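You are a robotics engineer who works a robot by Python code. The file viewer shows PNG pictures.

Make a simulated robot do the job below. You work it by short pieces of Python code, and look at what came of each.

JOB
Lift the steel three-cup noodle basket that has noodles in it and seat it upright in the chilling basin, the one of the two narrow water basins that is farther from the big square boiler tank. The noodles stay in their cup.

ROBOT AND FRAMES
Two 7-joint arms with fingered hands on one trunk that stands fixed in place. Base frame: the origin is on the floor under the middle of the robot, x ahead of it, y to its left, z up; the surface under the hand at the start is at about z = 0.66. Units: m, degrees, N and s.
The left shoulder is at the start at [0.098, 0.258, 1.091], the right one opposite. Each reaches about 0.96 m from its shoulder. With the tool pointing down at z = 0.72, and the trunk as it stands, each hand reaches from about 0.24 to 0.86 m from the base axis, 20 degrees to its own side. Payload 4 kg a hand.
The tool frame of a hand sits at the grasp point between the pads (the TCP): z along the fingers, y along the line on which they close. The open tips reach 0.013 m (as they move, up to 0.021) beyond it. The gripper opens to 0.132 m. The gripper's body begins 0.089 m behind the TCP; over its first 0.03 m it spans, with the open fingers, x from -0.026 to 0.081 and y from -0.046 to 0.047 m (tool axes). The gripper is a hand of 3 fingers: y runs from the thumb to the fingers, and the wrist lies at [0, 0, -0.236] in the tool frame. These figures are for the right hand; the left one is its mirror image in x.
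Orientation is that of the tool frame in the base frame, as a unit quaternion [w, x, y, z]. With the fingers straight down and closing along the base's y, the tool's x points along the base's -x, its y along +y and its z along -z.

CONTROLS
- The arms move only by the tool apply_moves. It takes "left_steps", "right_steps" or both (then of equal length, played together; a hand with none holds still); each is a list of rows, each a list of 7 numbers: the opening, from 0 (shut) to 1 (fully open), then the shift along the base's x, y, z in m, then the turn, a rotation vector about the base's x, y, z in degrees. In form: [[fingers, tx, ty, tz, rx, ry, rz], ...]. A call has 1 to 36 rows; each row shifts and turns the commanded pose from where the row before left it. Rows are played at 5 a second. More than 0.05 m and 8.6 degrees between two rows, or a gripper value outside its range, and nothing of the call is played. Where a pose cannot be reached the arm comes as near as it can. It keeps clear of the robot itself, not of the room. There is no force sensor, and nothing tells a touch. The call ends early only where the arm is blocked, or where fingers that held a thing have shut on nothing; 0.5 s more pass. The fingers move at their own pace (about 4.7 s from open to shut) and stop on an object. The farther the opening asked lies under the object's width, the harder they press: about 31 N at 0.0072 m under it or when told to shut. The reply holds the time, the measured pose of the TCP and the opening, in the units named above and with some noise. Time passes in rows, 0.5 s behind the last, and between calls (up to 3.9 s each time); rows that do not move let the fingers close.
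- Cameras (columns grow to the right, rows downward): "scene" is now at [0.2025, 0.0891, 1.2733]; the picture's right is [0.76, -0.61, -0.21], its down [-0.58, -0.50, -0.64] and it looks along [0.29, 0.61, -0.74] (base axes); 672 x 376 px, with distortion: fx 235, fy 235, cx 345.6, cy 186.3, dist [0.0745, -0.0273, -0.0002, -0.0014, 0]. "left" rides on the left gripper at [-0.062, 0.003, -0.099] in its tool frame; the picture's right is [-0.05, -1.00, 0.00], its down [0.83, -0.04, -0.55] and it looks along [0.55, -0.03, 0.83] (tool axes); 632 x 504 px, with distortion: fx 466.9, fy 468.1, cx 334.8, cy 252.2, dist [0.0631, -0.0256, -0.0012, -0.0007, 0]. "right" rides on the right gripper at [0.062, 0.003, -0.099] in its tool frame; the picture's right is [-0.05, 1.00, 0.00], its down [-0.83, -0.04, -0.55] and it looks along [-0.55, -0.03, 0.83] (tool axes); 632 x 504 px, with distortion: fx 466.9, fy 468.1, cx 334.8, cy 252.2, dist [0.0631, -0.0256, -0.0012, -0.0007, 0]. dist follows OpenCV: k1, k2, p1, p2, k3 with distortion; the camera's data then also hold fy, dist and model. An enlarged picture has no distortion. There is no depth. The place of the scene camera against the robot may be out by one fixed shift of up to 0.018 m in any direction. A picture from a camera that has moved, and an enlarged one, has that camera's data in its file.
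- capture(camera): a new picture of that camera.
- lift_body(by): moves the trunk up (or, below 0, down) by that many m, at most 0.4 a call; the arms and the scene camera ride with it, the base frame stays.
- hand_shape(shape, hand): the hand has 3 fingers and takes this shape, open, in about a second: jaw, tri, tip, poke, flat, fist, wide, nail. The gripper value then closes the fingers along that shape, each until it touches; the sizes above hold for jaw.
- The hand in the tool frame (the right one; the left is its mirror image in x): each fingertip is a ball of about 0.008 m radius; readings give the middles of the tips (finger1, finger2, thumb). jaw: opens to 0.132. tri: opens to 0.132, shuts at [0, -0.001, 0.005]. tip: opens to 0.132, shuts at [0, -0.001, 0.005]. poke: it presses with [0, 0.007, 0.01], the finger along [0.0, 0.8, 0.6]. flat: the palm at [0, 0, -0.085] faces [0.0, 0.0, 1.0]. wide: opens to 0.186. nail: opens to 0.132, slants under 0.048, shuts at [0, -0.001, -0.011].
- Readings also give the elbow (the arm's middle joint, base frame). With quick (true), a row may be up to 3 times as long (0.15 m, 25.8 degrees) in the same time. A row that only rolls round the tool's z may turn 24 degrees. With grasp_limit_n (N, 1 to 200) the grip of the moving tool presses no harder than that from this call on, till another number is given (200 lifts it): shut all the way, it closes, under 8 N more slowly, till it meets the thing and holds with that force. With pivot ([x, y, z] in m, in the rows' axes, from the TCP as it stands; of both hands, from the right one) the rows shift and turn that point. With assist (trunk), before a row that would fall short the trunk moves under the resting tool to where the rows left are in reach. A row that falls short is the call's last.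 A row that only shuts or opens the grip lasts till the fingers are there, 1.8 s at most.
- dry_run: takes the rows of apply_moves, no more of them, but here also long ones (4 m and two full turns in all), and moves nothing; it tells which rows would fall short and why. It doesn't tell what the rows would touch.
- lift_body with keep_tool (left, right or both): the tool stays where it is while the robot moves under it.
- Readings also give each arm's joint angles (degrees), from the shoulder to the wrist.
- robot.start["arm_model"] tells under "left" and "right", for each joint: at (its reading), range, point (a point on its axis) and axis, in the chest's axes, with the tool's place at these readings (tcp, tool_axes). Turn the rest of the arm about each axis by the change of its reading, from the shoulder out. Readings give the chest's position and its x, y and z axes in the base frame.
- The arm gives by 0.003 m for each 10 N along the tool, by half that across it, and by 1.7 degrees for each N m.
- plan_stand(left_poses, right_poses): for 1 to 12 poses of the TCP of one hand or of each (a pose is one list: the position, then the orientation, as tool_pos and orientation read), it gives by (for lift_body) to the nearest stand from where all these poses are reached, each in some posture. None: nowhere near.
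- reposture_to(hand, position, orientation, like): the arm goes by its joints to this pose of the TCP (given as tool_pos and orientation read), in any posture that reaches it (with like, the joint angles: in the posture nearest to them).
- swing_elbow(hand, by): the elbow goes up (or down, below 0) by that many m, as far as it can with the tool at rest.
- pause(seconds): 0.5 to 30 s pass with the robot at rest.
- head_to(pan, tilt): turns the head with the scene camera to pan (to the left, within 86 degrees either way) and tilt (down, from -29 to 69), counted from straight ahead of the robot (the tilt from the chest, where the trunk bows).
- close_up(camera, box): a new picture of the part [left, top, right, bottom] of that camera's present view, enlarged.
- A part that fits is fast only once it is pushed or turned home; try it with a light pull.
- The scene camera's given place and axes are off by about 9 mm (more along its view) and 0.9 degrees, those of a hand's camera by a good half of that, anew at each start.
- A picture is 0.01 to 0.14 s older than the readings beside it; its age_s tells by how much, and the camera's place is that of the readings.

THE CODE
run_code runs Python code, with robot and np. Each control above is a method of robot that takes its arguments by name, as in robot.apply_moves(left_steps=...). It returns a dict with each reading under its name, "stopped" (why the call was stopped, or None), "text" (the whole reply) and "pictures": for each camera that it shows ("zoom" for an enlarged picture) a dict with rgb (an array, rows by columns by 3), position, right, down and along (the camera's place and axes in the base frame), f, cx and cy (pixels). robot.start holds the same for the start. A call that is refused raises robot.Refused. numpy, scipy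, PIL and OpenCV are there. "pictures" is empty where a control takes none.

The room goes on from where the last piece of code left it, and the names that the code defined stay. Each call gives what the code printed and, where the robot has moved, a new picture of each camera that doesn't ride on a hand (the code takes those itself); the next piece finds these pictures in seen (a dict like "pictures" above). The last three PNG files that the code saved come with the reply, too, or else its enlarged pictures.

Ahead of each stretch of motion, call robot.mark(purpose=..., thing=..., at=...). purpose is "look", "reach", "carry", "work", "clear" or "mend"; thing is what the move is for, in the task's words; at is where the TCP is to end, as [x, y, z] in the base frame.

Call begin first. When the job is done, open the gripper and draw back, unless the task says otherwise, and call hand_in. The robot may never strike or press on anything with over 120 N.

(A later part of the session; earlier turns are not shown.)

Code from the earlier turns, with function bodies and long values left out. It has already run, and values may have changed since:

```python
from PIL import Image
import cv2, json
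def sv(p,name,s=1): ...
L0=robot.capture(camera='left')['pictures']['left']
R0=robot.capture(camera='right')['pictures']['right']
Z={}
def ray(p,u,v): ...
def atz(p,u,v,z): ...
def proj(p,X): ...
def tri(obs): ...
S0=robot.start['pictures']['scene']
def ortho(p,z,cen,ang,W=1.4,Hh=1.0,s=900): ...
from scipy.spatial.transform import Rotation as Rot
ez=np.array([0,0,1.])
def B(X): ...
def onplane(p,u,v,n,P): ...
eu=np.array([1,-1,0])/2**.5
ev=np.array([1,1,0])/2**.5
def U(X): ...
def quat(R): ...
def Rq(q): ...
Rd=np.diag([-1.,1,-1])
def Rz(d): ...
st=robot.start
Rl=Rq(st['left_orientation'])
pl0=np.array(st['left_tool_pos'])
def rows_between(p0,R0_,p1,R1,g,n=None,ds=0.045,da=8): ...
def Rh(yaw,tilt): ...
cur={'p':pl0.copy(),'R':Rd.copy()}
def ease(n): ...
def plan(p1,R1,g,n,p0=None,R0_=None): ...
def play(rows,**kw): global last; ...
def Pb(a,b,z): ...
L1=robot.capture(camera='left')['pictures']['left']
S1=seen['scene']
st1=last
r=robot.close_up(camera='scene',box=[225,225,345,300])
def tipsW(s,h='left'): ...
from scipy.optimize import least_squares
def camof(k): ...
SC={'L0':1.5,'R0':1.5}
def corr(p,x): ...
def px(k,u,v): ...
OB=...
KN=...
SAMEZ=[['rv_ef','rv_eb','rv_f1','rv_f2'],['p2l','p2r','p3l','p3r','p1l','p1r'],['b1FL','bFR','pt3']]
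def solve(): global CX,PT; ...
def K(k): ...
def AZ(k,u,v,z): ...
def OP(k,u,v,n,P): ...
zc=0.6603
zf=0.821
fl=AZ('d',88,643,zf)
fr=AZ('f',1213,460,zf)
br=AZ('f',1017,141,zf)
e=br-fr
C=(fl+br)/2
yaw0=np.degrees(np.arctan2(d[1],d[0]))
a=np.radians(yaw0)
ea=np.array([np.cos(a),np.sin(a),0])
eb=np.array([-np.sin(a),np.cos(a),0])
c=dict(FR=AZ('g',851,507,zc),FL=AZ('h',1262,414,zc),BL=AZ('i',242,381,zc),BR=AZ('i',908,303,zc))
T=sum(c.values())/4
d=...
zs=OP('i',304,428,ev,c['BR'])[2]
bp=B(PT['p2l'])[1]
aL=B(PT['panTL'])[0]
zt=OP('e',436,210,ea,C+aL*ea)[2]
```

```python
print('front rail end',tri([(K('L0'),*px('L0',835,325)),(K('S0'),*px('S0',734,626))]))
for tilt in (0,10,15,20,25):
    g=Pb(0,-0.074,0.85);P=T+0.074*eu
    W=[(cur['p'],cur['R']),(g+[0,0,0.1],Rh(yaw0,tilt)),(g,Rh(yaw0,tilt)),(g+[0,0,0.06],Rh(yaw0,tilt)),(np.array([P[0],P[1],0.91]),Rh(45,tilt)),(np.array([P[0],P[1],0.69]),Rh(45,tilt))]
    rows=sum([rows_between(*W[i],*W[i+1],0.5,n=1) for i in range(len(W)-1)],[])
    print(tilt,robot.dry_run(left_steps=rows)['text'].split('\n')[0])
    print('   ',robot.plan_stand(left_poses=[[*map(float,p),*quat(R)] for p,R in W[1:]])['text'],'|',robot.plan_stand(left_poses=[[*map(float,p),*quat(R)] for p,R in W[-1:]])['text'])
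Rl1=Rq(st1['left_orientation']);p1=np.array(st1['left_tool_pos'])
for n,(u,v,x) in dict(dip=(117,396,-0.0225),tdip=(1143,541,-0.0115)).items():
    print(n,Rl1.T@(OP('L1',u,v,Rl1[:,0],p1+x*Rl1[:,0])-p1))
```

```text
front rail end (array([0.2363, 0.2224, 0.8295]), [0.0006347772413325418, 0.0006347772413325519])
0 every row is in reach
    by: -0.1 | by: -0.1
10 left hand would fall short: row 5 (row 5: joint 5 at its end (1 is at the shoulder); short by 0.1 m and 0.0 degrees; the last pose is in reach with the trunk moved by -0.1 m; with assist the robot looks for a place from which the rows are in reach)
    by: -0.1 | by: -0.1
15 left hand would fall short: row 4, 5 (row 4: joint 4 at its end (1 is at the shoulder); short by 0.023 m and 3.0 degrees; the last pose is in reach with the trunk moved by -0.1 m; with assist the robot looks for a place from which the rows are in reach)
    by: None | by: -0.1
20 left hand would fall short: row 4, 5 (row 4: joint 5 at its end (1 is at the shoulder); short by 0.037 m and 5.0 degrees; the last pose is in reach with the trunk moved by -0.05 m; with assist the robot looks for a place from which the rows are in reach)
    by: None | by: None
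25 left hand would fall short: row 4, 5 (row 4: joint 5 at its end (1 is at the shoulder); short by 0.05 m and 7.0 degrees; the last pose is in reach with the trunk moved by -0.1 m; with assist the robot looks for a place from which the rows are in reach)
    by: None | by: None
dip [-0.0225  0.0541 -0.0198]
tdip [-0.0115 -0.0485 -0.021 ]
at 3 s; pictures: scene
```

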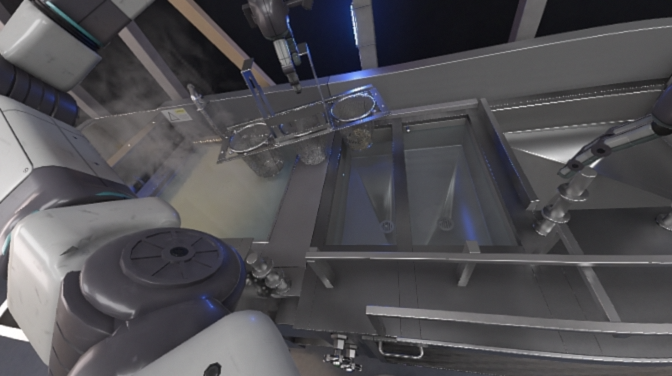

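```python
def Rg(yaw,tilt,lean): return Rz(yaw)@Rot.from_euler('y',-lean,degrees=True).as_matrix()@Rot.from_euler('x',tilt,degrees=True).as_matrix()@Rd
print(Rg(0,22,20))
am=robot.start['arm_model']['left']
def fk(q,s=None):
    s=s or last
    pts=np.array(am['point']);ax=np.array(am['axis']);M=np.eye(4);out=[]
    for i in range(7):
        out.append(M[:3,:3]@pts[i]+M[:3,3])
        R=Rot.from_rotvec(ax[i]/np.linalg.norm(ax[i])*np.radians(q[i]-am['at'][i])).as_matrix();A=np.eye(4);A[:3,:3]=R;A[:3,3]=pts[i]-R@pts[i];M=M@A
    Rc=np.array(s['chest axes']).T;pc=np.array(s['chest position'])
    return Rc@(M[:3,:3]@np.array(am['tcp'])+M[:3,3])+pc,Rc@M[:3,:3]@np.array(am['tool_axes']).T,np.array(out)@Rc.T+pc
print(fk(last['left_joint angles']))
for lean in (0,10,15,20,25,30):
    tilt=22
    g=Pb(0,-0.074,0.85);P=T+0.074*eu
    W=[(cur['p'],cur['R']),(g+[0,0,0.1],Rg(yaw0,tilt,lean)),(g,Rg(yaw0,tilt,lean)),(g+[0,0,0.06],Rg(yaw0,tilt,lean)),(np.array([P[0],P[1],0.91]),Rg(45,tilt,lean)),(np.array([P[0],P[1],0.69]),Rg(45,tilt,lean))]
    rows=sum([rows_between(*W[i],*W[i+1],0.5,n=1) for i in range(len(W)-1)],[])
    print(lean,robot.dry_run(left_steps=rows)['text'].split('\n')[0],[round(np.linalg.norm(p-0.236*R[:,2]-np.array([0.098,0.258,1.091])),3) for p,R in W])
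    print('   ',robot.plan_stand(left_poses=[[*map(float,p),*quat(R)] for p,R in W[1:]])['text'])
```

```text
[[-0.9397 -0.1281  0.3171]
 [ 0.      0.9272  0.3746]
 [-0.342   0.352  -0.8713]]
(array([0.4245, 0.6201, 1.0649]), array([[-0.8795,  0.4648,  0.1023],
       [ 0.476 ,  0.8599,  0.1846],
       [-0.0022,  0.211 , -0.9775]]), array([[0.0977, 0.1851, 1.0907],
       [0.0977, 0.2587, 1.0906],
       [0.0712, 0.3524, 1.1205],
       [0.0391, 0.5766, 1.1993],
       [0.148 , 0.6168, 1.2405],
       [0.4003, 0.5764, 1.2958],
       [0.406 , 0.5866, 1.2421]]))
0 left hand would fall short: row 4, 5 (row 4: joint 4 at its end (1 is at the shoulder); short by 0.043 m and 6.0 degrees; the last pose is in reach with the trunk moved by -0.1 m; with assist the robot looks for a place from which the rows are in reach) [np.float64(0.49), np.float64(0.535), np.float64(0.53), np.float64(0.531), np.float64(0.751), np.float64(0.772)]
    by: None
10 left hand would fall short: row 4, 5 (row 4: the arm is stretched; short by 0.006 m and 1.0 degrees; the last pose is in reach with the trunk moved by -0.1 m; with assist the robot looks for a place from which the rows are in reach) [np.float64(0.49), np.float64(0.532), np.float64(0.527), np.float64(0.528), np.float64(0.723), np.float64(0.745)]
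    by: -0.1
15 left hand would fall short: row 5 (row 5: joint 5 at its end (1 is at the shoulder); short by 0.056 m and 0.0 degrees; the last pose is in reach with the trunk moved by -0.1 m; with assist the robot looks for a place from which the rows are in reach) [np.float64(0.49), np.float64(0.531), np.float64(0.527), np.float64(0.527), np.float64(0.709), np.float64(0.734)]
    by: -0.1
20 every row is in reach [np.float64(0.49), np.float64(0.531), np.float64(0.528), np.float64(0.527), np.float64(0.696), np.float64(0.723)]
    by: -0.1
25 every row is in reach [np.float64(0.49), np.float64(0.531), np.float64(0.529), np.float64(0.528), np.float64(0.684), np.float64(0.713)]
    by: -0.1
30 every row is in reach [np.float64(0.49), np.float64(0.531), np.float64(0.531), np.float64(0.529), np.float64(0.672), np.float64(0.705)]
    by: -0.1
at 3 s; pictures: scene
```

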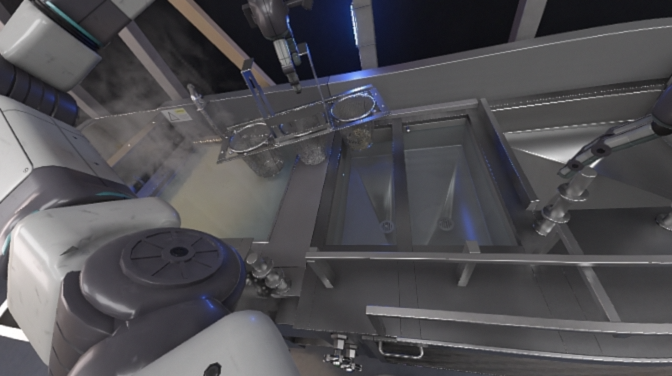

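```python
def raydist(k,u,v,A,Bp):
    o,d=ray(K(k),*px(k,u,v));e=(Bp-A)/np.linalg.norm(Bp-A);n=np.cross(d,e);n/=np.linalg.norm(n)
    s=np.linalg.lstsq(np.stack([d,-e],1),A-o,rcond=None)[0]
    return round(abs((o-A)@n),4),round(s[1],3)
_,_,J=fk(st['left_joint angles'],st)
print('forearm r, dist from wrist',raydist('S0',190,70,J[5],J[4]),raydist('S0',310,0,J[5],J[4]))
for u,v in ((362,10),(400,110),(430,160),(640,30),(665,100),(735,300)): print('hand r',raydist('n',u,v,pl0,pl0+[0,0,1]))
for y in (-0.015,-0.025):
  for u,v in ((405,235),(480,365),(508,355),(455,213)): print('box',Rl.T@(OP('n',u,v,Rl[:,1],pl0+y*Rl[:,1])-pl0))
for u,v in ((830,90),(808,192),(750,80)): print('cam',Rl.T@(OP('n',u,v,Rl[:,1],pl0-0.008*Rl[:,1])-pl0))
print('counter front',AZ('S0',590,660,0.66),U(AZ('S0',590,660,0.66)))
im=cv2.resize(np.asarray(L0['rgb']).astype('uint8'),None,fx=2,fy=2,interpolation=cv2.INTER_CUBIC)
im=(255*(im/255.)**0.6).astype('uint8')
for z in (0.2,0.4,0.6,0.7,0.8,0.9):
    P=proj(K('L0'),[[0.12,0.12,z],[0.12,-0.12,z],[-0.12,-0.12,z],[-0.12,0.12,z]])*2
    cv2.polylines(im,[P.astype('int32')],True,(255,255,0),1);cv2.putText(im,str(z),tuple(P[0].astype(int)),0,0.5,(255,0,0))
Image.fromarray(im).save('body.png')
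sv(S1,'s1.png',2)
```

```text
forearm r, dist from wrist (np.float64(0.0333), np.float64(0.192)) (np.float64(0.0316), np.float64(0.11))
hand r (np.float64(0.0289), np.float64(0.175))
hand r (np.float64(0.03), np.float64(0.156))
hand r (np.float64(0.0282), np.float64(0.145))
hand r (np.float64(0.0288), np.float64(0.156))
hand r (np.float64(0.03), np.float64(0.141))
hand r (np.float64(0.0337), np.float64(0.093))
box [ 0.0474 -0.015  -0.1392]
box [ 0.044  -0.015  -0.1077]
box [ 0.0364 -0.015  -0.1067]
box [ 0.0345 -0.015  -0.1389]
box [ 0.0503 -0.025  -0.1418]
box [ 0.047  -0.025  -0.1114]
box [ 0.0396 -0.025  -0.1105]
box [ 0.0379 -0.025  -0.1415]
cam [-0.0793 -0.008  -0.1258]
cam [-0.0656 -0.008  -0.1055]
cam [-0.0551 -0.008  -0.1359]
counter front [0.0972 0.356  0.66  ] [-0.4069 -0.4905  0.66  ]
at 3 s; pictures: body.png, s1.png
```

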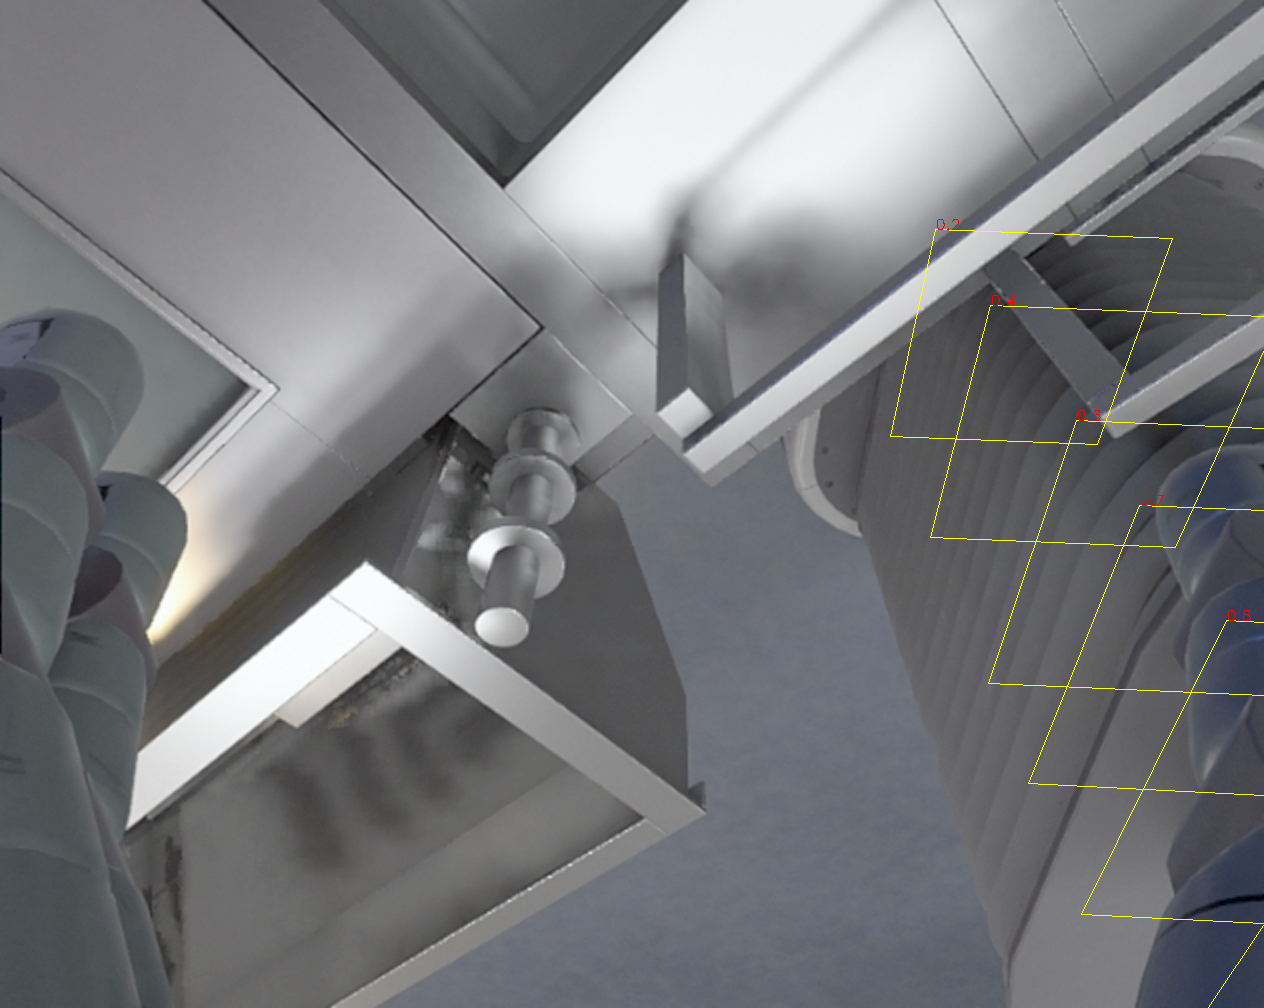

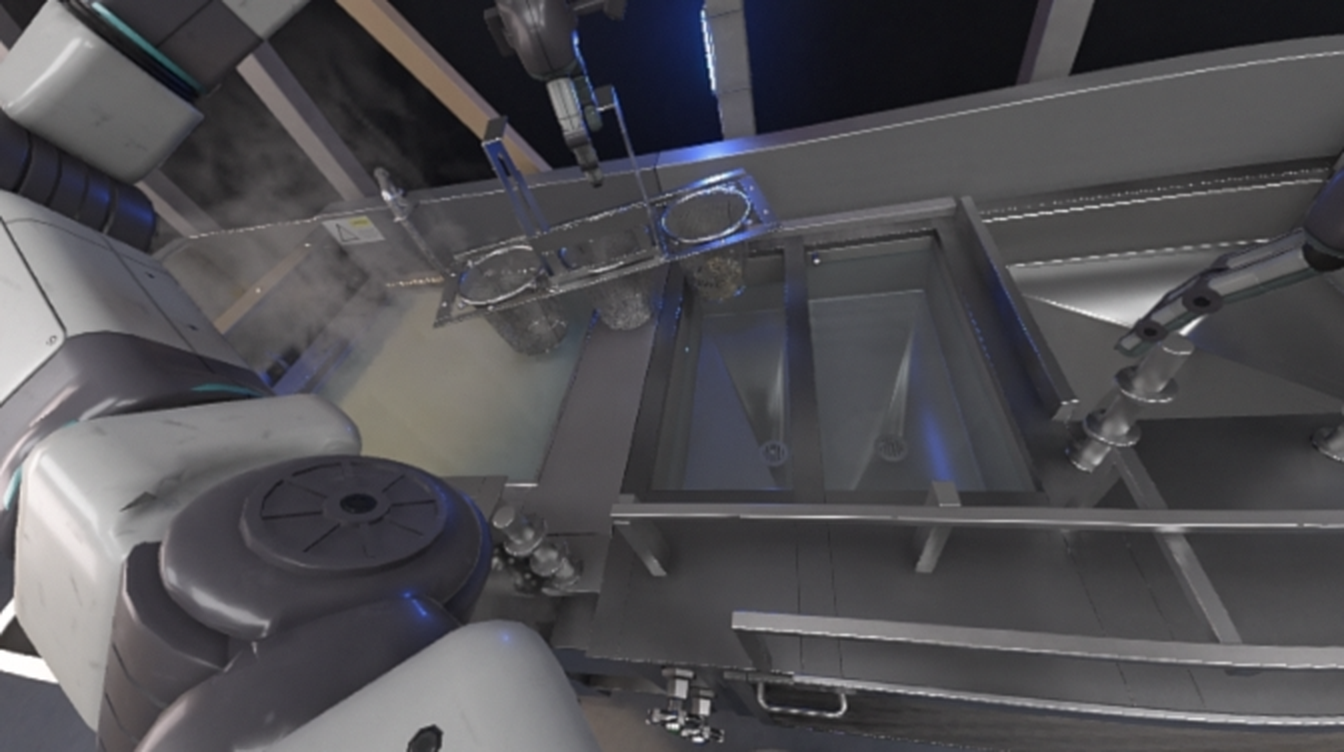

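```python
robot.mark(purpose='reach',thing='the noodle basket, by its handle',at=[float(x) for x in Pb(0,-0.075,0.853)])
last=robot.lift_body(by=-0.07,keep_tool='right');print(last['text'])
cur['p']=np.array(last['left_tool_pos']);cur['R']=Rq(last['left_orientation'])
for lean in (0,5,8,12):
    tilt=22
    g=Pb(0,-0.074,0.85);P=T+0.074*eu
    W=[(cur['p'],cur['R']),(g+[0,0,0.1],Rg(yaw0,tilt,lean)),(g,Rg(yaw0,tilt,lean)),(g+[0,0,0.06],Rg(yaw0,tilt,lean)),(np.array([P[0],P[1],0.91]),Rg(45,tilt,lean)),(np.array([P[0],P[1],0.685]),Rg(45,tilt,lean))]
    rows=sum([rows_between(*W[i],*W[i+1],0.5,n=1) for i in range(len(W)-1)],[])
    sh=fk(last['left_joint angles'])[2][1]
    print(lean,robot.dry_run(left_steps=rows)['text'].split('\n')[0],[round(float(np.linalg.norm(p-0.236*R[:,2]-sh)),3) for p,R in W])
```

```text
clock: 4.7
left_tool_pos: [0.4278, 0.6233, 0.9917]
left_orientation: [0.026, 0.245, 0.964, 0.099]
left_grip_width: 0.0775
left_shape: jaw
left_fingertips: [[-0.0124, 0.0474, 0.0051], [0.0118, 0.0465, 0.0046], [0.0, -0.0475, 0.0036]]
left_joint angles: [65.5, 124.3, -32.0, 98.3, -72.1, 93.4, -129.9]
left_elbow: [0.0361, 0.5482, 1.151]
right_tool_pos: [0.5614, 0.0564, 0.9748]
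right_orientation: [0.0, 0.001, 1.0, -0.001]
right_grip_width: 0.132
right_shape: jaw
right_fingertips: [[0.0124, 0.0744, 0.0051], [-0.0123, 0.0734, 0.0052], [0.0001, -0.0752, 0.004]]
right_joint angles: [118.2, 9.0, -64.4, 97.6, 99.7, -115.3, 2.0]
right_elbow: [0.4706, -0.2843, 1.0466]
trunk travel left (down, up): [-0.067, 0.394]
chest position: [0.1016, 0.0024, 1.0153]
chest axes: [[0.9223, -0.0008, -0.3865], [-0.0001, 1.0, -0.0023], [0.3865, 0.0022, 0.9223]]
head pan, tilt: [52.2, 39.0]
0 left hand would fall short: row 4, 5 (row 4: joint 4, 6 at its end (1 is at the shoulder); short by 0.012 m and 2.0 degrees; another posture of the arm reaches the last pose; with assist the robot looks for a place from which the rows are in reach) [0.476, 0.536, 0.513, 0.525, 0.725, 0.72]
5 every row is in reach [0.476, 0.535, 0.513, 0.524, 0.711, 0.706]
8 every row is in reach [0.476, 0.535, 0.513, 0.524, 0.702, 0.698]
12 every row is in reach [0.476, 0.534, 0.513, 0.523, 0.691, 0.688]
at 5 s; pictures: scene
```

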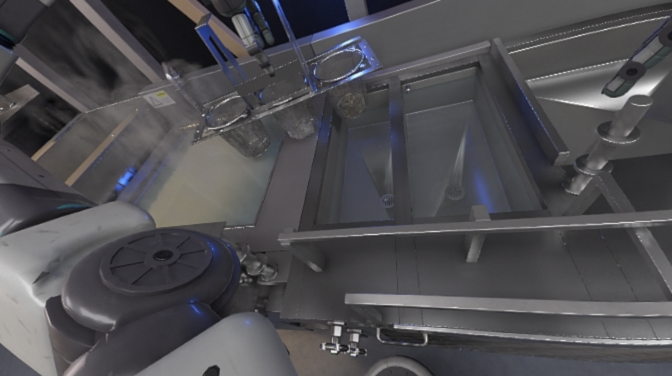

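```python
def boxpts(lo,hi,n=5): return np.stack(np.meshgrid(*[np.linspace(l,h,n) for l,h in zip(lo,hi)]),-1).reshape(-1,3)
HP=np.concatenate([boxpts([-.028,-.046,-.138],[.028,.047,-.087]),boxpts([-.083,-.02,-.14],[-.03,.025,-.09]),boxpts([.028,-.025,-.143],[.052,.025,-.105]),boxpts([-.033,-.033,-.27],[.033,.033,-.138])])
BB=[]
for s in(-1,1):
    a0,a1=sorted((s*.091,s*.095));c0,c1=sorted((s*.065,s*.096))
    BB+=[([a0,-.073,.82],[a1,.073,.958]),([a0,-.049,.95],[a1,.045,1.04]),([c0,-.049,1.038],[c1,.045,1.043])]
BB.append(([-.095,-.077,.82],[.095,-.071,.911]))
def clear(p,R):
    X=HP@R.T+p;X=np.stack([(X-C)@ea,(X-C)@eb,X[:,2]],1)
    return min(np.linalg.norm(np.maximum(0,np.maximum(np.array(lo)-X,X-np.array(hi))),axis=1).min() for lo,hi in BB)
TILT,LEAN=21,7
RG=Rg(yaw0,TILT,LEAN);W2=Pb(-0.004,-0.078,0.935)
rows=plan(W2,RG,0.28,7)
p,R=cur['p'].copy(),cur['R'].copy();cl=[]
for r in rows:
    p=p+r[1:4];R=Rot.from_rotvec(r[4:],degrees=True).as_matrix()@R;cl.append(clear(p,R))
print(np.array(cl),clear(Pb(0,-0.075,0.853),RG))
assert min(cl)>0.02
st2=play(rows)
Z['L2']=robot.capture(camera='left')['pictures']['left'];sv(Z['L2'],'l2.png',2)
r=robot.close_up(camera='scene',box=[225,50,345,125]); Z['u']=r['pictures']['zoom']; sv(Z['u'],'zu.png',2)
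```

```text
[0.1268 0.1088 0.0881 0.0693 0.0569 0.0399 0.0283] 0.0227402613948707
clock: 6.6
left_tool_pos: [0.4394, 0.7654, 0.9342]
left_orientation: [0.103, 0.233, 0.953, 0.162]
left_grip_width: 0.0355
left_shape: jaw
left_fingertips: [[-0.0123, 0.0268, 0.0063], [0.012, 0.0263, 0.0055], [0.0004, -0.0279, 0.004]]
left_joint angles: [73.7, 121.6, -50.8, 86.1, -77.3, 74.3, -144.7]
left_elbow: [0.0256, 0.5624, 1.117]
right_tool_pos: [0.5625, 0.0558, 0.973]
right_orientation: [-0.001, 0.001, 1.0, -0.001]
right_grip_width: 0.132
right_shape: jaw
right_fingertips: [[0.0124, 0.0744, 0.0051], [-0.0123, 0.0734, 0.0052], [0.0001, -0.0752, 0.004]]
right_joint angles: [118.1, 9.1, -64.4, 97.6, 99.7, -115.3, 1.9]
right_elbow: [0.4727, -0.2845, 1.0516]
left joints allow a turn about the tool's z of: [20.0, -340.0]
trunk travel left (down, up): [-0.067, 0.394]
chest position: [0.1024, 0.0027, 1.0157]
chest axes: [[0.922, -0.0011, -0.3873], [0.0, 1.0, -0.0028], [0.3873, 0.0026, 0.922]]
head pan, tilt: [52.2, 39.0]
cmd [0.4374 0.7683 0.935 ] [0.1034 0.2332 0.9534 0.1613]
at 7 s; pictures: scene, l2.png, zu.png
```

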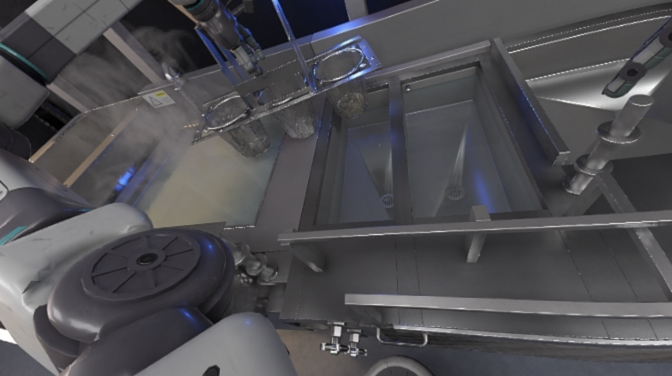

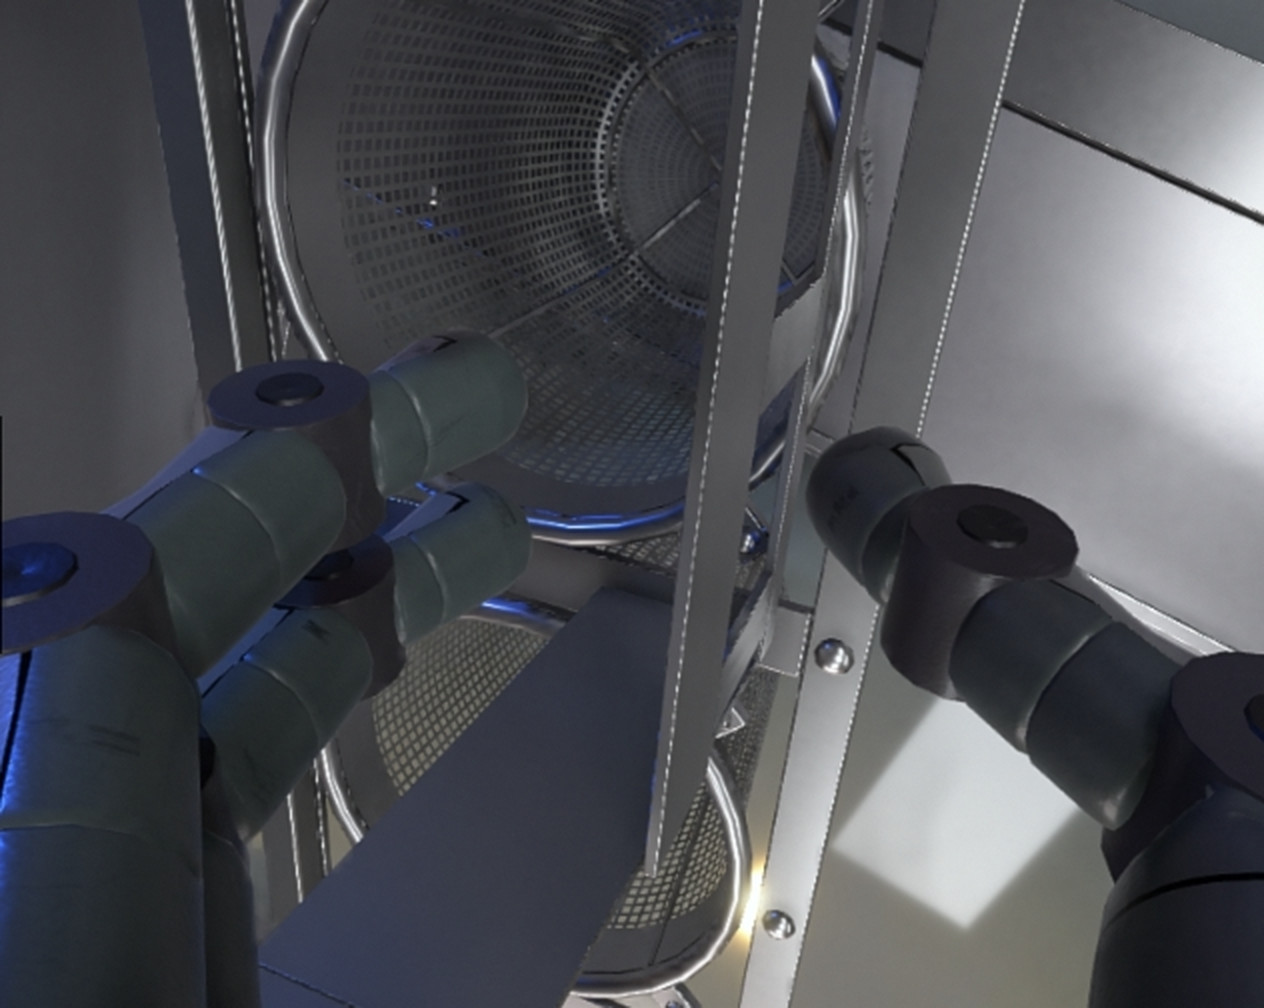

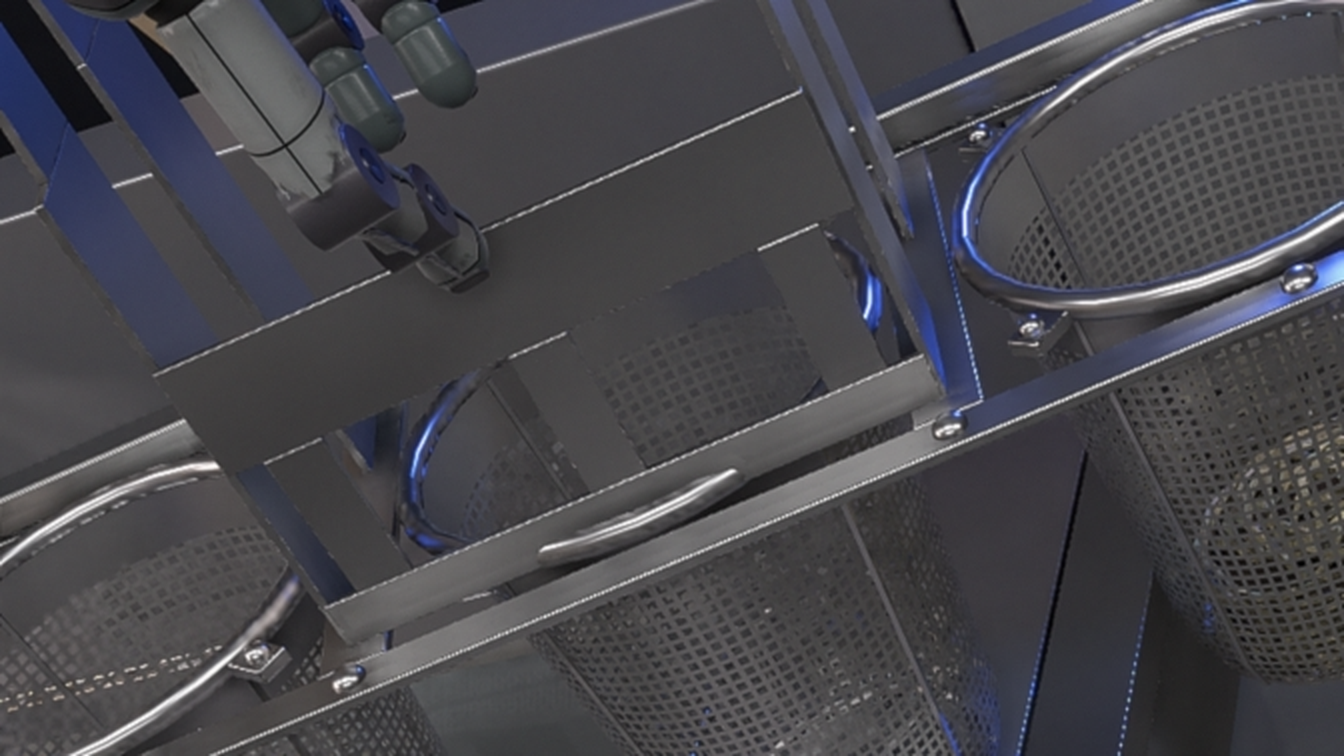

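```python
r=robot.close_up(camera='left',box=[310,110,470,240]); Z['l2a']=r['pictures']['zoom']; sv(Z['l2a'],'zl2a.png',2)
for n in ('p2l','p2r','panTL','rv_f2','rv_f1','p3l','p3r','p1l','p1r'): print(n,proj(K('L2'),PT[n])*2,proj(K('l2a'),PT[n])*2,proj(K('u'),PT[n])*2)
print(proj(K('u'),tipsW(st2))*2,proj(K('L2'),tipsW(st2))*2)
R2=Rq(st2['left_orientation']);p2=np.array(st2['left_tool_pos'])
for n,(u,v,x) in dict(dip=(289,388,-0.0225),pip=(22,567,-0.0245),tdip=(993,526,-0.0115)).items():
    print(n,R2.T@(OP('L2',u,v,R2[:,0],p2+x*R2[:,0])-p2))
for u,v in ((197,700),(199,800),(203,900),(206,1000)): print('prox edge',R2.T@(OP('L2',u,v,R2[:,0],p2-0.012*R2[:,0])-p2))
print('cup centre',B(AZ('L2',722,178,0.666)))
print(B(p2),[B(t) for t in tipsW(st2)])
```

```text
p2l [[755.5509 409.9493]] [[538.1867 734.8477]] [[508.8955 352.2517]]
p2r [[770.1753 319.1276]] [[594.6147 382.2648]] [[564.709  327.6656]]
panTL [[648.1129 871.7361]] [[ 118.9229 2527.0647]] [[153.8833 370.1281]]
rv_f2 [[828.5194 654.3073]] [[ 822.7442 1687.3489]] [[347.7765 673.0416]]
rv_f1 [[774.5629 922.5644]] [[ 609.1537 2719.9232]] [[ 31.0062 806.2208]]
p3l [[826.5587 -76.9619]] [[  804.2752 -1116.5008]] [[757.4608 244.1664]]
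p3r [[ 848.6465 -234.1172]] [[  883.6825 -1692.3819]] [[816.7283 218.224 ]]
p1l [[708.9518 730.5321]] [[ 355.7798 1984.0054]] [[263.812  458.0086]]
p1r [[718.6811 666.3991]] [[ 393.9803 1735.1024]] [[319.7479 433.4702]]
[[447.0762  69.4801]
 [368.7519 117.0367]
 [446.3896 244.7803]] [[461.1146 381.3186]
 [476.6584 542.7962]
 [880.8792 495.3545]]
dip [-0.0225  0.0384 -0.017 ]
pip [-0.0245  0.045  -0.0484]
tdip [-0.0115 -0.0329 -0.0195]
prox edge [-0.012   0.0366 -0.0481]
prox edge [-0.012   0.0327 -0.0572]
prox edge [-0.012   0.0294 -0.0645]
prox edge [-0.012   0.0267 -0.0705]
cup centre [ 0.     -0.0005  0.666 ]
[-0.0009 -0.0796  0.9342] [array([ 0.0108, -0.0523,  0.9394]), array([-0.0133, -0.053 ,  0.937 ]), array([ 0.0004, -0.1042,  0.9205])]
at 7 s; pictures: zl2a.png
```

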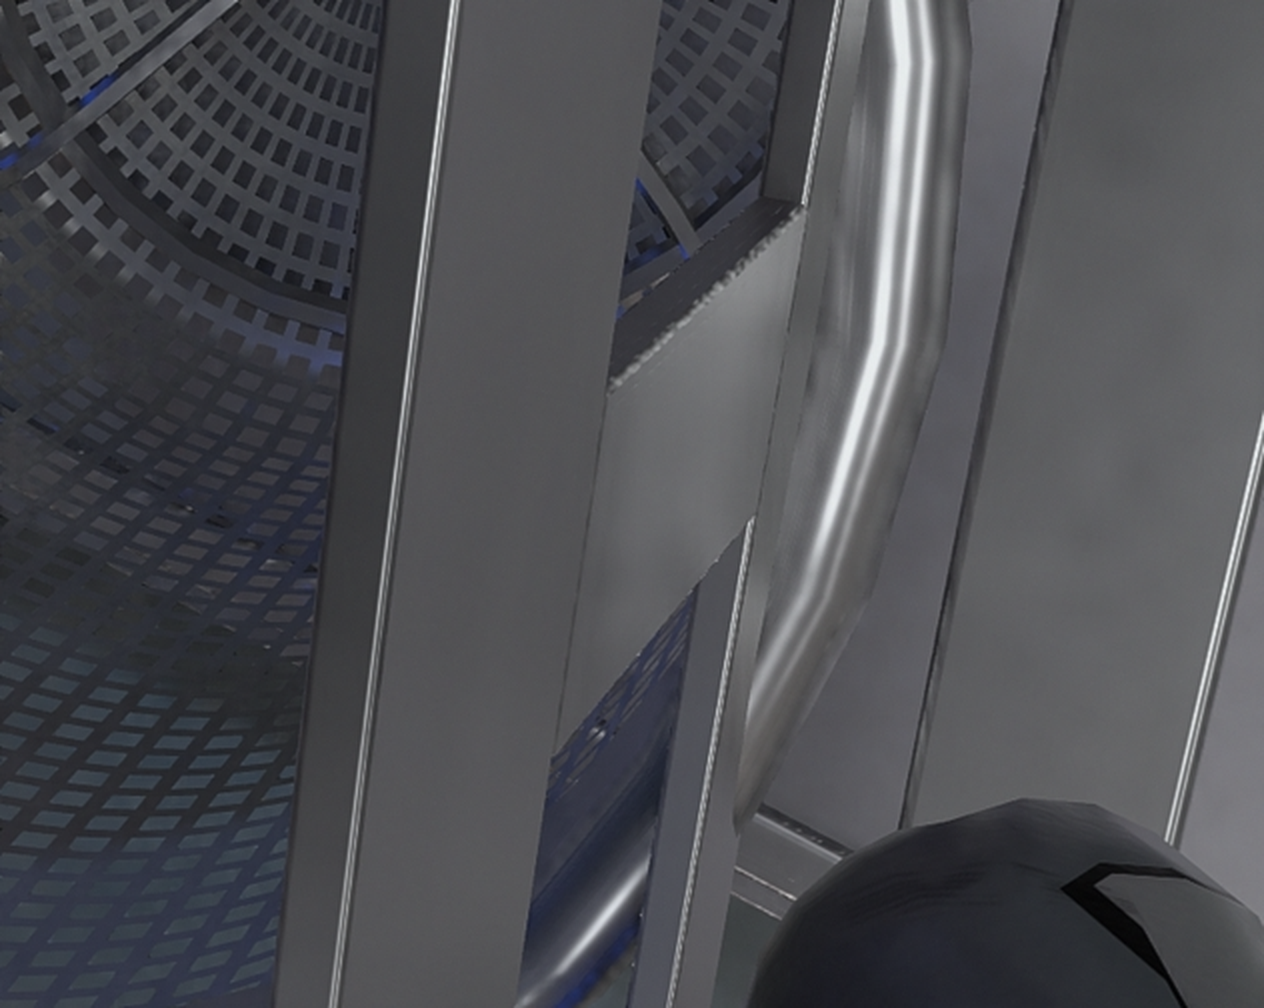

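```python
print('ring',B(OP('u',737,472,eb,C-0.0765*eb)),B(OP('u',540,555,eb,C-0.0765*eb)))
def sync():
    cur['p']=np.array(last['left_tool_pos'])
sync()
TILT,LEAN=24,7
RG=Rg(yaw0,TILT,LEAN);G=Pb(0.0003,-0.0776,0.853);P=T+0.0776*eu
for t2 in (24,28):
    W=[(cur['p'],cur['R']),(G,RG),(G+[0,0,0.05],RG),(np.array([P[0],P[1],0.89]),Rg(45,t2,LEAN)),(np.array([P[0],P[1],0.688]),Rg(45,t2,LEAN))]
    txt=robot.dry_run(left_steps=sum([rows_between(*W[i],*W[i+1],0.2,n=1) for i in range(len(W)-1)],[]))['text'].split('\n')[0];print(t2,txt)
    if t2==24: assert txt.startswith('every')
robot.mark(purpose='reach',thing='the noodle basket, by its handle',at=[float(x) for x in G])
st3=play(plan(G,RG,0.17,6))
Z['L3']=robot.capture(camera='left')['pictures']['left'];sv(Z['L3'],'l3.png',2)
r=robot.close_up(camera='scene',box=[232,62,344,125]); Z['v']=r['pictures']['zoom']; sv(Z['v'],'zv.png',2)
print(B(np.array(st3['left_tool_pos'])),[B(t) for t in tipsW(st3)])
```

```text
ring [ 0.0313 -0.0765  0.8238] [-0.0316 -0.0765  0.8237]
24 every row is in reach
28 every row is in reach
clock: 8.2
left_tool_pos: [0.4406, 0.7685, 0.853]
left_orientation: [0.109, 0.232, 0.948, 0.188]
left_grip_width: 0.0222
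left_shape: jaw
left_fingertips: [[-0.0119, 0.0198, 0.0046], [0.012, 0.0186, 0.005], [0.0003, -0.0197, 0.0039]]
left_joint angles: [76.2, 122.3, -62.7, 92.3, -81.1, 61.1, -140.9]
left_elbow: [0.0203, 0.5581, 1.1054]
right_tool_pos: [0.5624, 0.0557, 0.9731]
right_orientation: [-0.001, 0.001, 1.0, -0.001]
right_grip_width: 0.132
right_shape: jaw
right_fingertips: [[0.0124, 0.0744, 0.0051], [-0.0123, 0.0734, 0.0052], [0.0001, -0.0752, 0.004]]
right_joint angles: [118.4, 9.0, -64.2, 97.6, 99.8, -115.5, 2.0]
right_elbow: [0.4737, -0.282, 1.0533]
left joints allow a turn about the tool's z of: [30.0, -350.0]
trunk travel left (down, up): [-0.067, 0.394]
chest position: [0.105, 0.0019, 1.0147]
chest axes: [[0.921, -0.001, -0.3896], [0.0, 1.0, -0.0026], [0.3896, 0.0024, 0.921]]
head pan, tilt: [52.2, 39.0]
cmd [0.4414 0.7665 0.853 ] [0.1094 0.2304 0.9488 0.1862]
[-0.0013 -0.0763  0.853 ] [array([ 0.0101, -0.0564,  0.8583]), array([-0.0136, -0.0572,  0.8546]), array([-0.0003, -0.0926,  0.8414])]
at 8 s; pictures: scene, l3.png, zv.png
```

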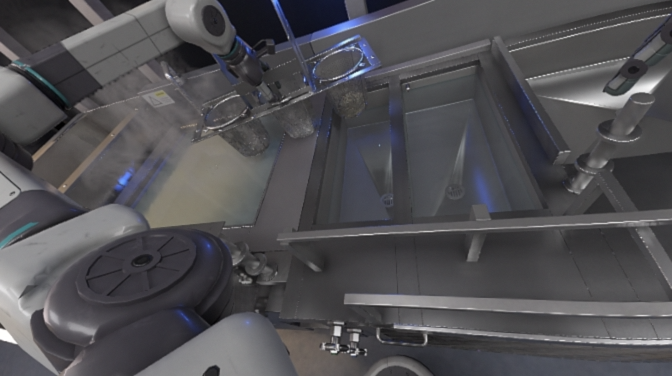

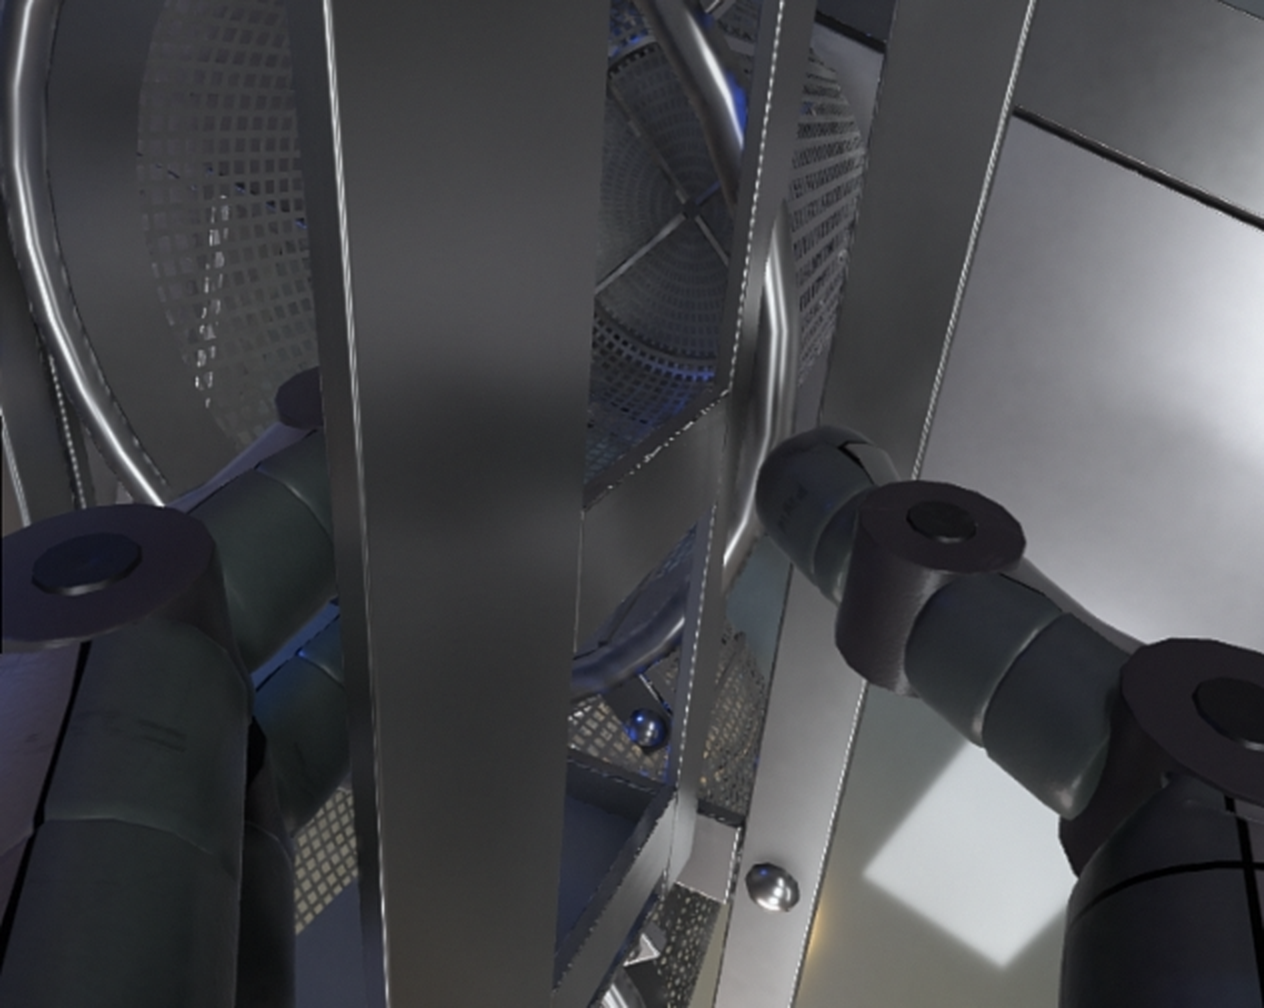

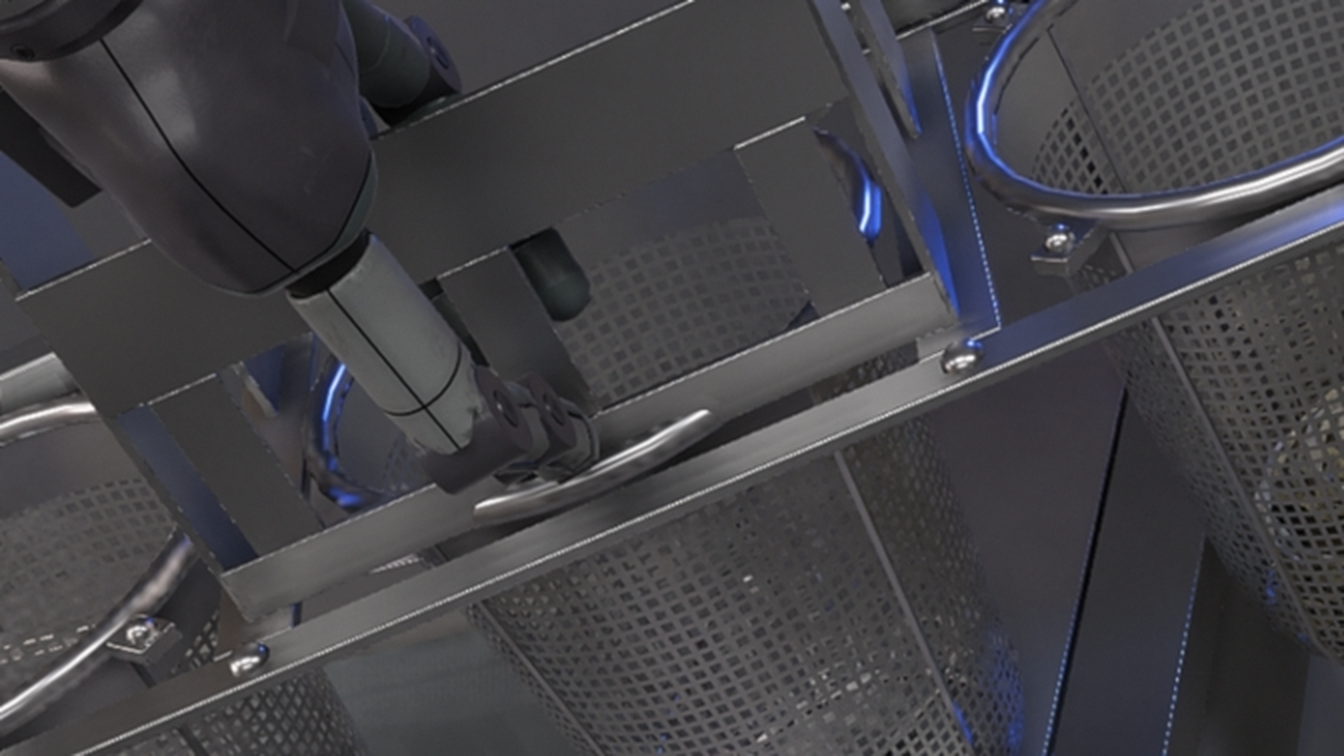

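```python
for n,(u,v,z) in dict(tr=(583,512,0.879),br=(725,392,0.8355),bl=(711,511,0.8355),rv=(772,887,0.8216),cup=(690,210,0.666)).items():print(n,B(AZ('L3',u,v,z)))
print(B(tri([(K('L3'),*px('L3',725,392)),(K('l2a'),*px('l2a',806,208)),(K('u'),*px('u',646,467))])[0]))
R3=Rq(st3['left_orientation']);p3=np.array(st3['left_tool_pos'])
print('cam in tool',R3.T@(Z['L3']['position']-p3), R2.T@(Z['L2']['position']-p2))
print('top back edge',[R3.T@(AZ('L3',u,v,0.911)-p3) for u,v in ((290,0),(335,600),(353,850))],[B(AZ('L3',u,v,0.911)) for u,v in ((290,0),(335,600),(353,850))])
for u,v in ((246,750),(242,850),(240,950)): print('prox edge',R3.T@(OP('L3',u,v,R3[:,0],p3-0.012*R3[:,0])-p3))
print('finger1 seen',B(OP('v',558,288,eb,C-0.0564*eb)),'post',B(OP('v',511,247,eb,C-0.0765*eb)),B(OP('v',438,278,eb,C-0.0765*eb)))
```

```text
tr [ 0.008  -0.0765  0.879 ]
br [ 0.0073 -0.0756  0.8355]
bl [-0.0115 -0.0758  0.8355]
rv [-0.0955 -0.0937  0.8216]
cup [-0.0012 -0.0004  0.666 ]
[ 0.0083 -0.0763  0.8357]
cam in tool [-0.0619  0.0032 -0.0974] [-0.0621  0.003  -0.0964]
top back edge [array([-0.059 ,  0.0228, -0.046 ]), array([-0.0227,  0.025 , -0.0498]), array([ 0.0012,  0.0261, -0.0525])] [array([ 0.0511, -0.0745,  0.911 ]), array([ 0.0146, -0.074 ,  0.911 ]), array([-0.0095, -0.074 ,  0.911 ])]
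prox edge [-0.012   0.0315 -0.0539]
prox edge [-0.012   0.0286 -0.0621]
prox edge [-0.012   0.0262 -0.0687]
finger1 seen [ 0.0097 -0.0564  0.8561] post [ 0.0098 -0.0765  0.8775] [-0.0087 -0.0765  0.8776]
at 8 s; pictures: none, as the robot has not moved
```

```python
d=0.001*ea-0.001*eb-0.003*ez
st4=play([[0.0,*map(float,d),0,0,0],[0.0,0,0,0,0,0,0],[0.0,0,0,0,0,0,0],[0.0,0,0,0,0,0,0]])
Z['L4']=robot.capture(camera='left')['pictures']['left'];sv(Z['L4'],'l4.png',2)
r=robot.close_up(camera='scene',box=[232,62,344,125]); Z['w']=r['pictures']['zoom']; sv(Z['w'],'zw.png',2)
print(B(np.array(st4['left_tool_pos'])),[B(t) for t in tipsW(st4)])
```

```text
clock: 9.4
left_tool_pos: [0.4413, 0.7667, 0.849]
left_orientation: [0.108, 0.231, 0.948, 0.188]
left_grip_width: 0.0017
left_shape: jaw
left_fingertips: [[-0.0114, 0.0101, 0.006], [0.0119, 0.0135, 0.0048], [0.0, -0.0088, 0.0036]]
left_joint angles: [76.1, 122.2, -63.0, 92.6, -81.1, 60.8, -140.6]
left_elbow: [0.0189, 0.5599, 1.1044]
right_tool_pos: [0.5625, 0.0556, 0.973]
right_orientation: [-0.001, 0.001, 1.0, -0.001]
right_grip_width: 0.132
right_shape: jaw
right_fingertips: [[0.0124, 0.0744, 0.0051], [-0.0123, 0.0734, 0.0052], [0.0001, -0.0752, 0.004]]
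right_joint angles: [118.4, 9.0, -64.2, 97.6, 99.8, -115.5, 2.0]
right_elbow: [0.4737, -0.282, 1.0533]
left joints allow a turn about the tool's z of: [30.0, -350.0]
trunk travel left (down, up): [-0.067, 0.394]
chest position: [0.105, 0.0018, 1.0147]
chest axes: [[0.921, -0.0009, -0.3896], [0.0, 1.0, -0.0025], [0.3896, 0.0023, 0.921]]
head pan, tilt: [52.2, 39.0]
cmd [0.4418 0.7652 0.85  ] [0.1094 0.2304 0.9488 0.1862]
[ 0.0001 -0.0775  0.849 ] [array([ 0.0116, -0.0659,  0.849 ]), array([-0.0118, -0.0632,  0.8487]), array([ 0.0009, -0.0841,  0.8422])]
at 9 s; pictures: scene, l4.png, zw.png
```

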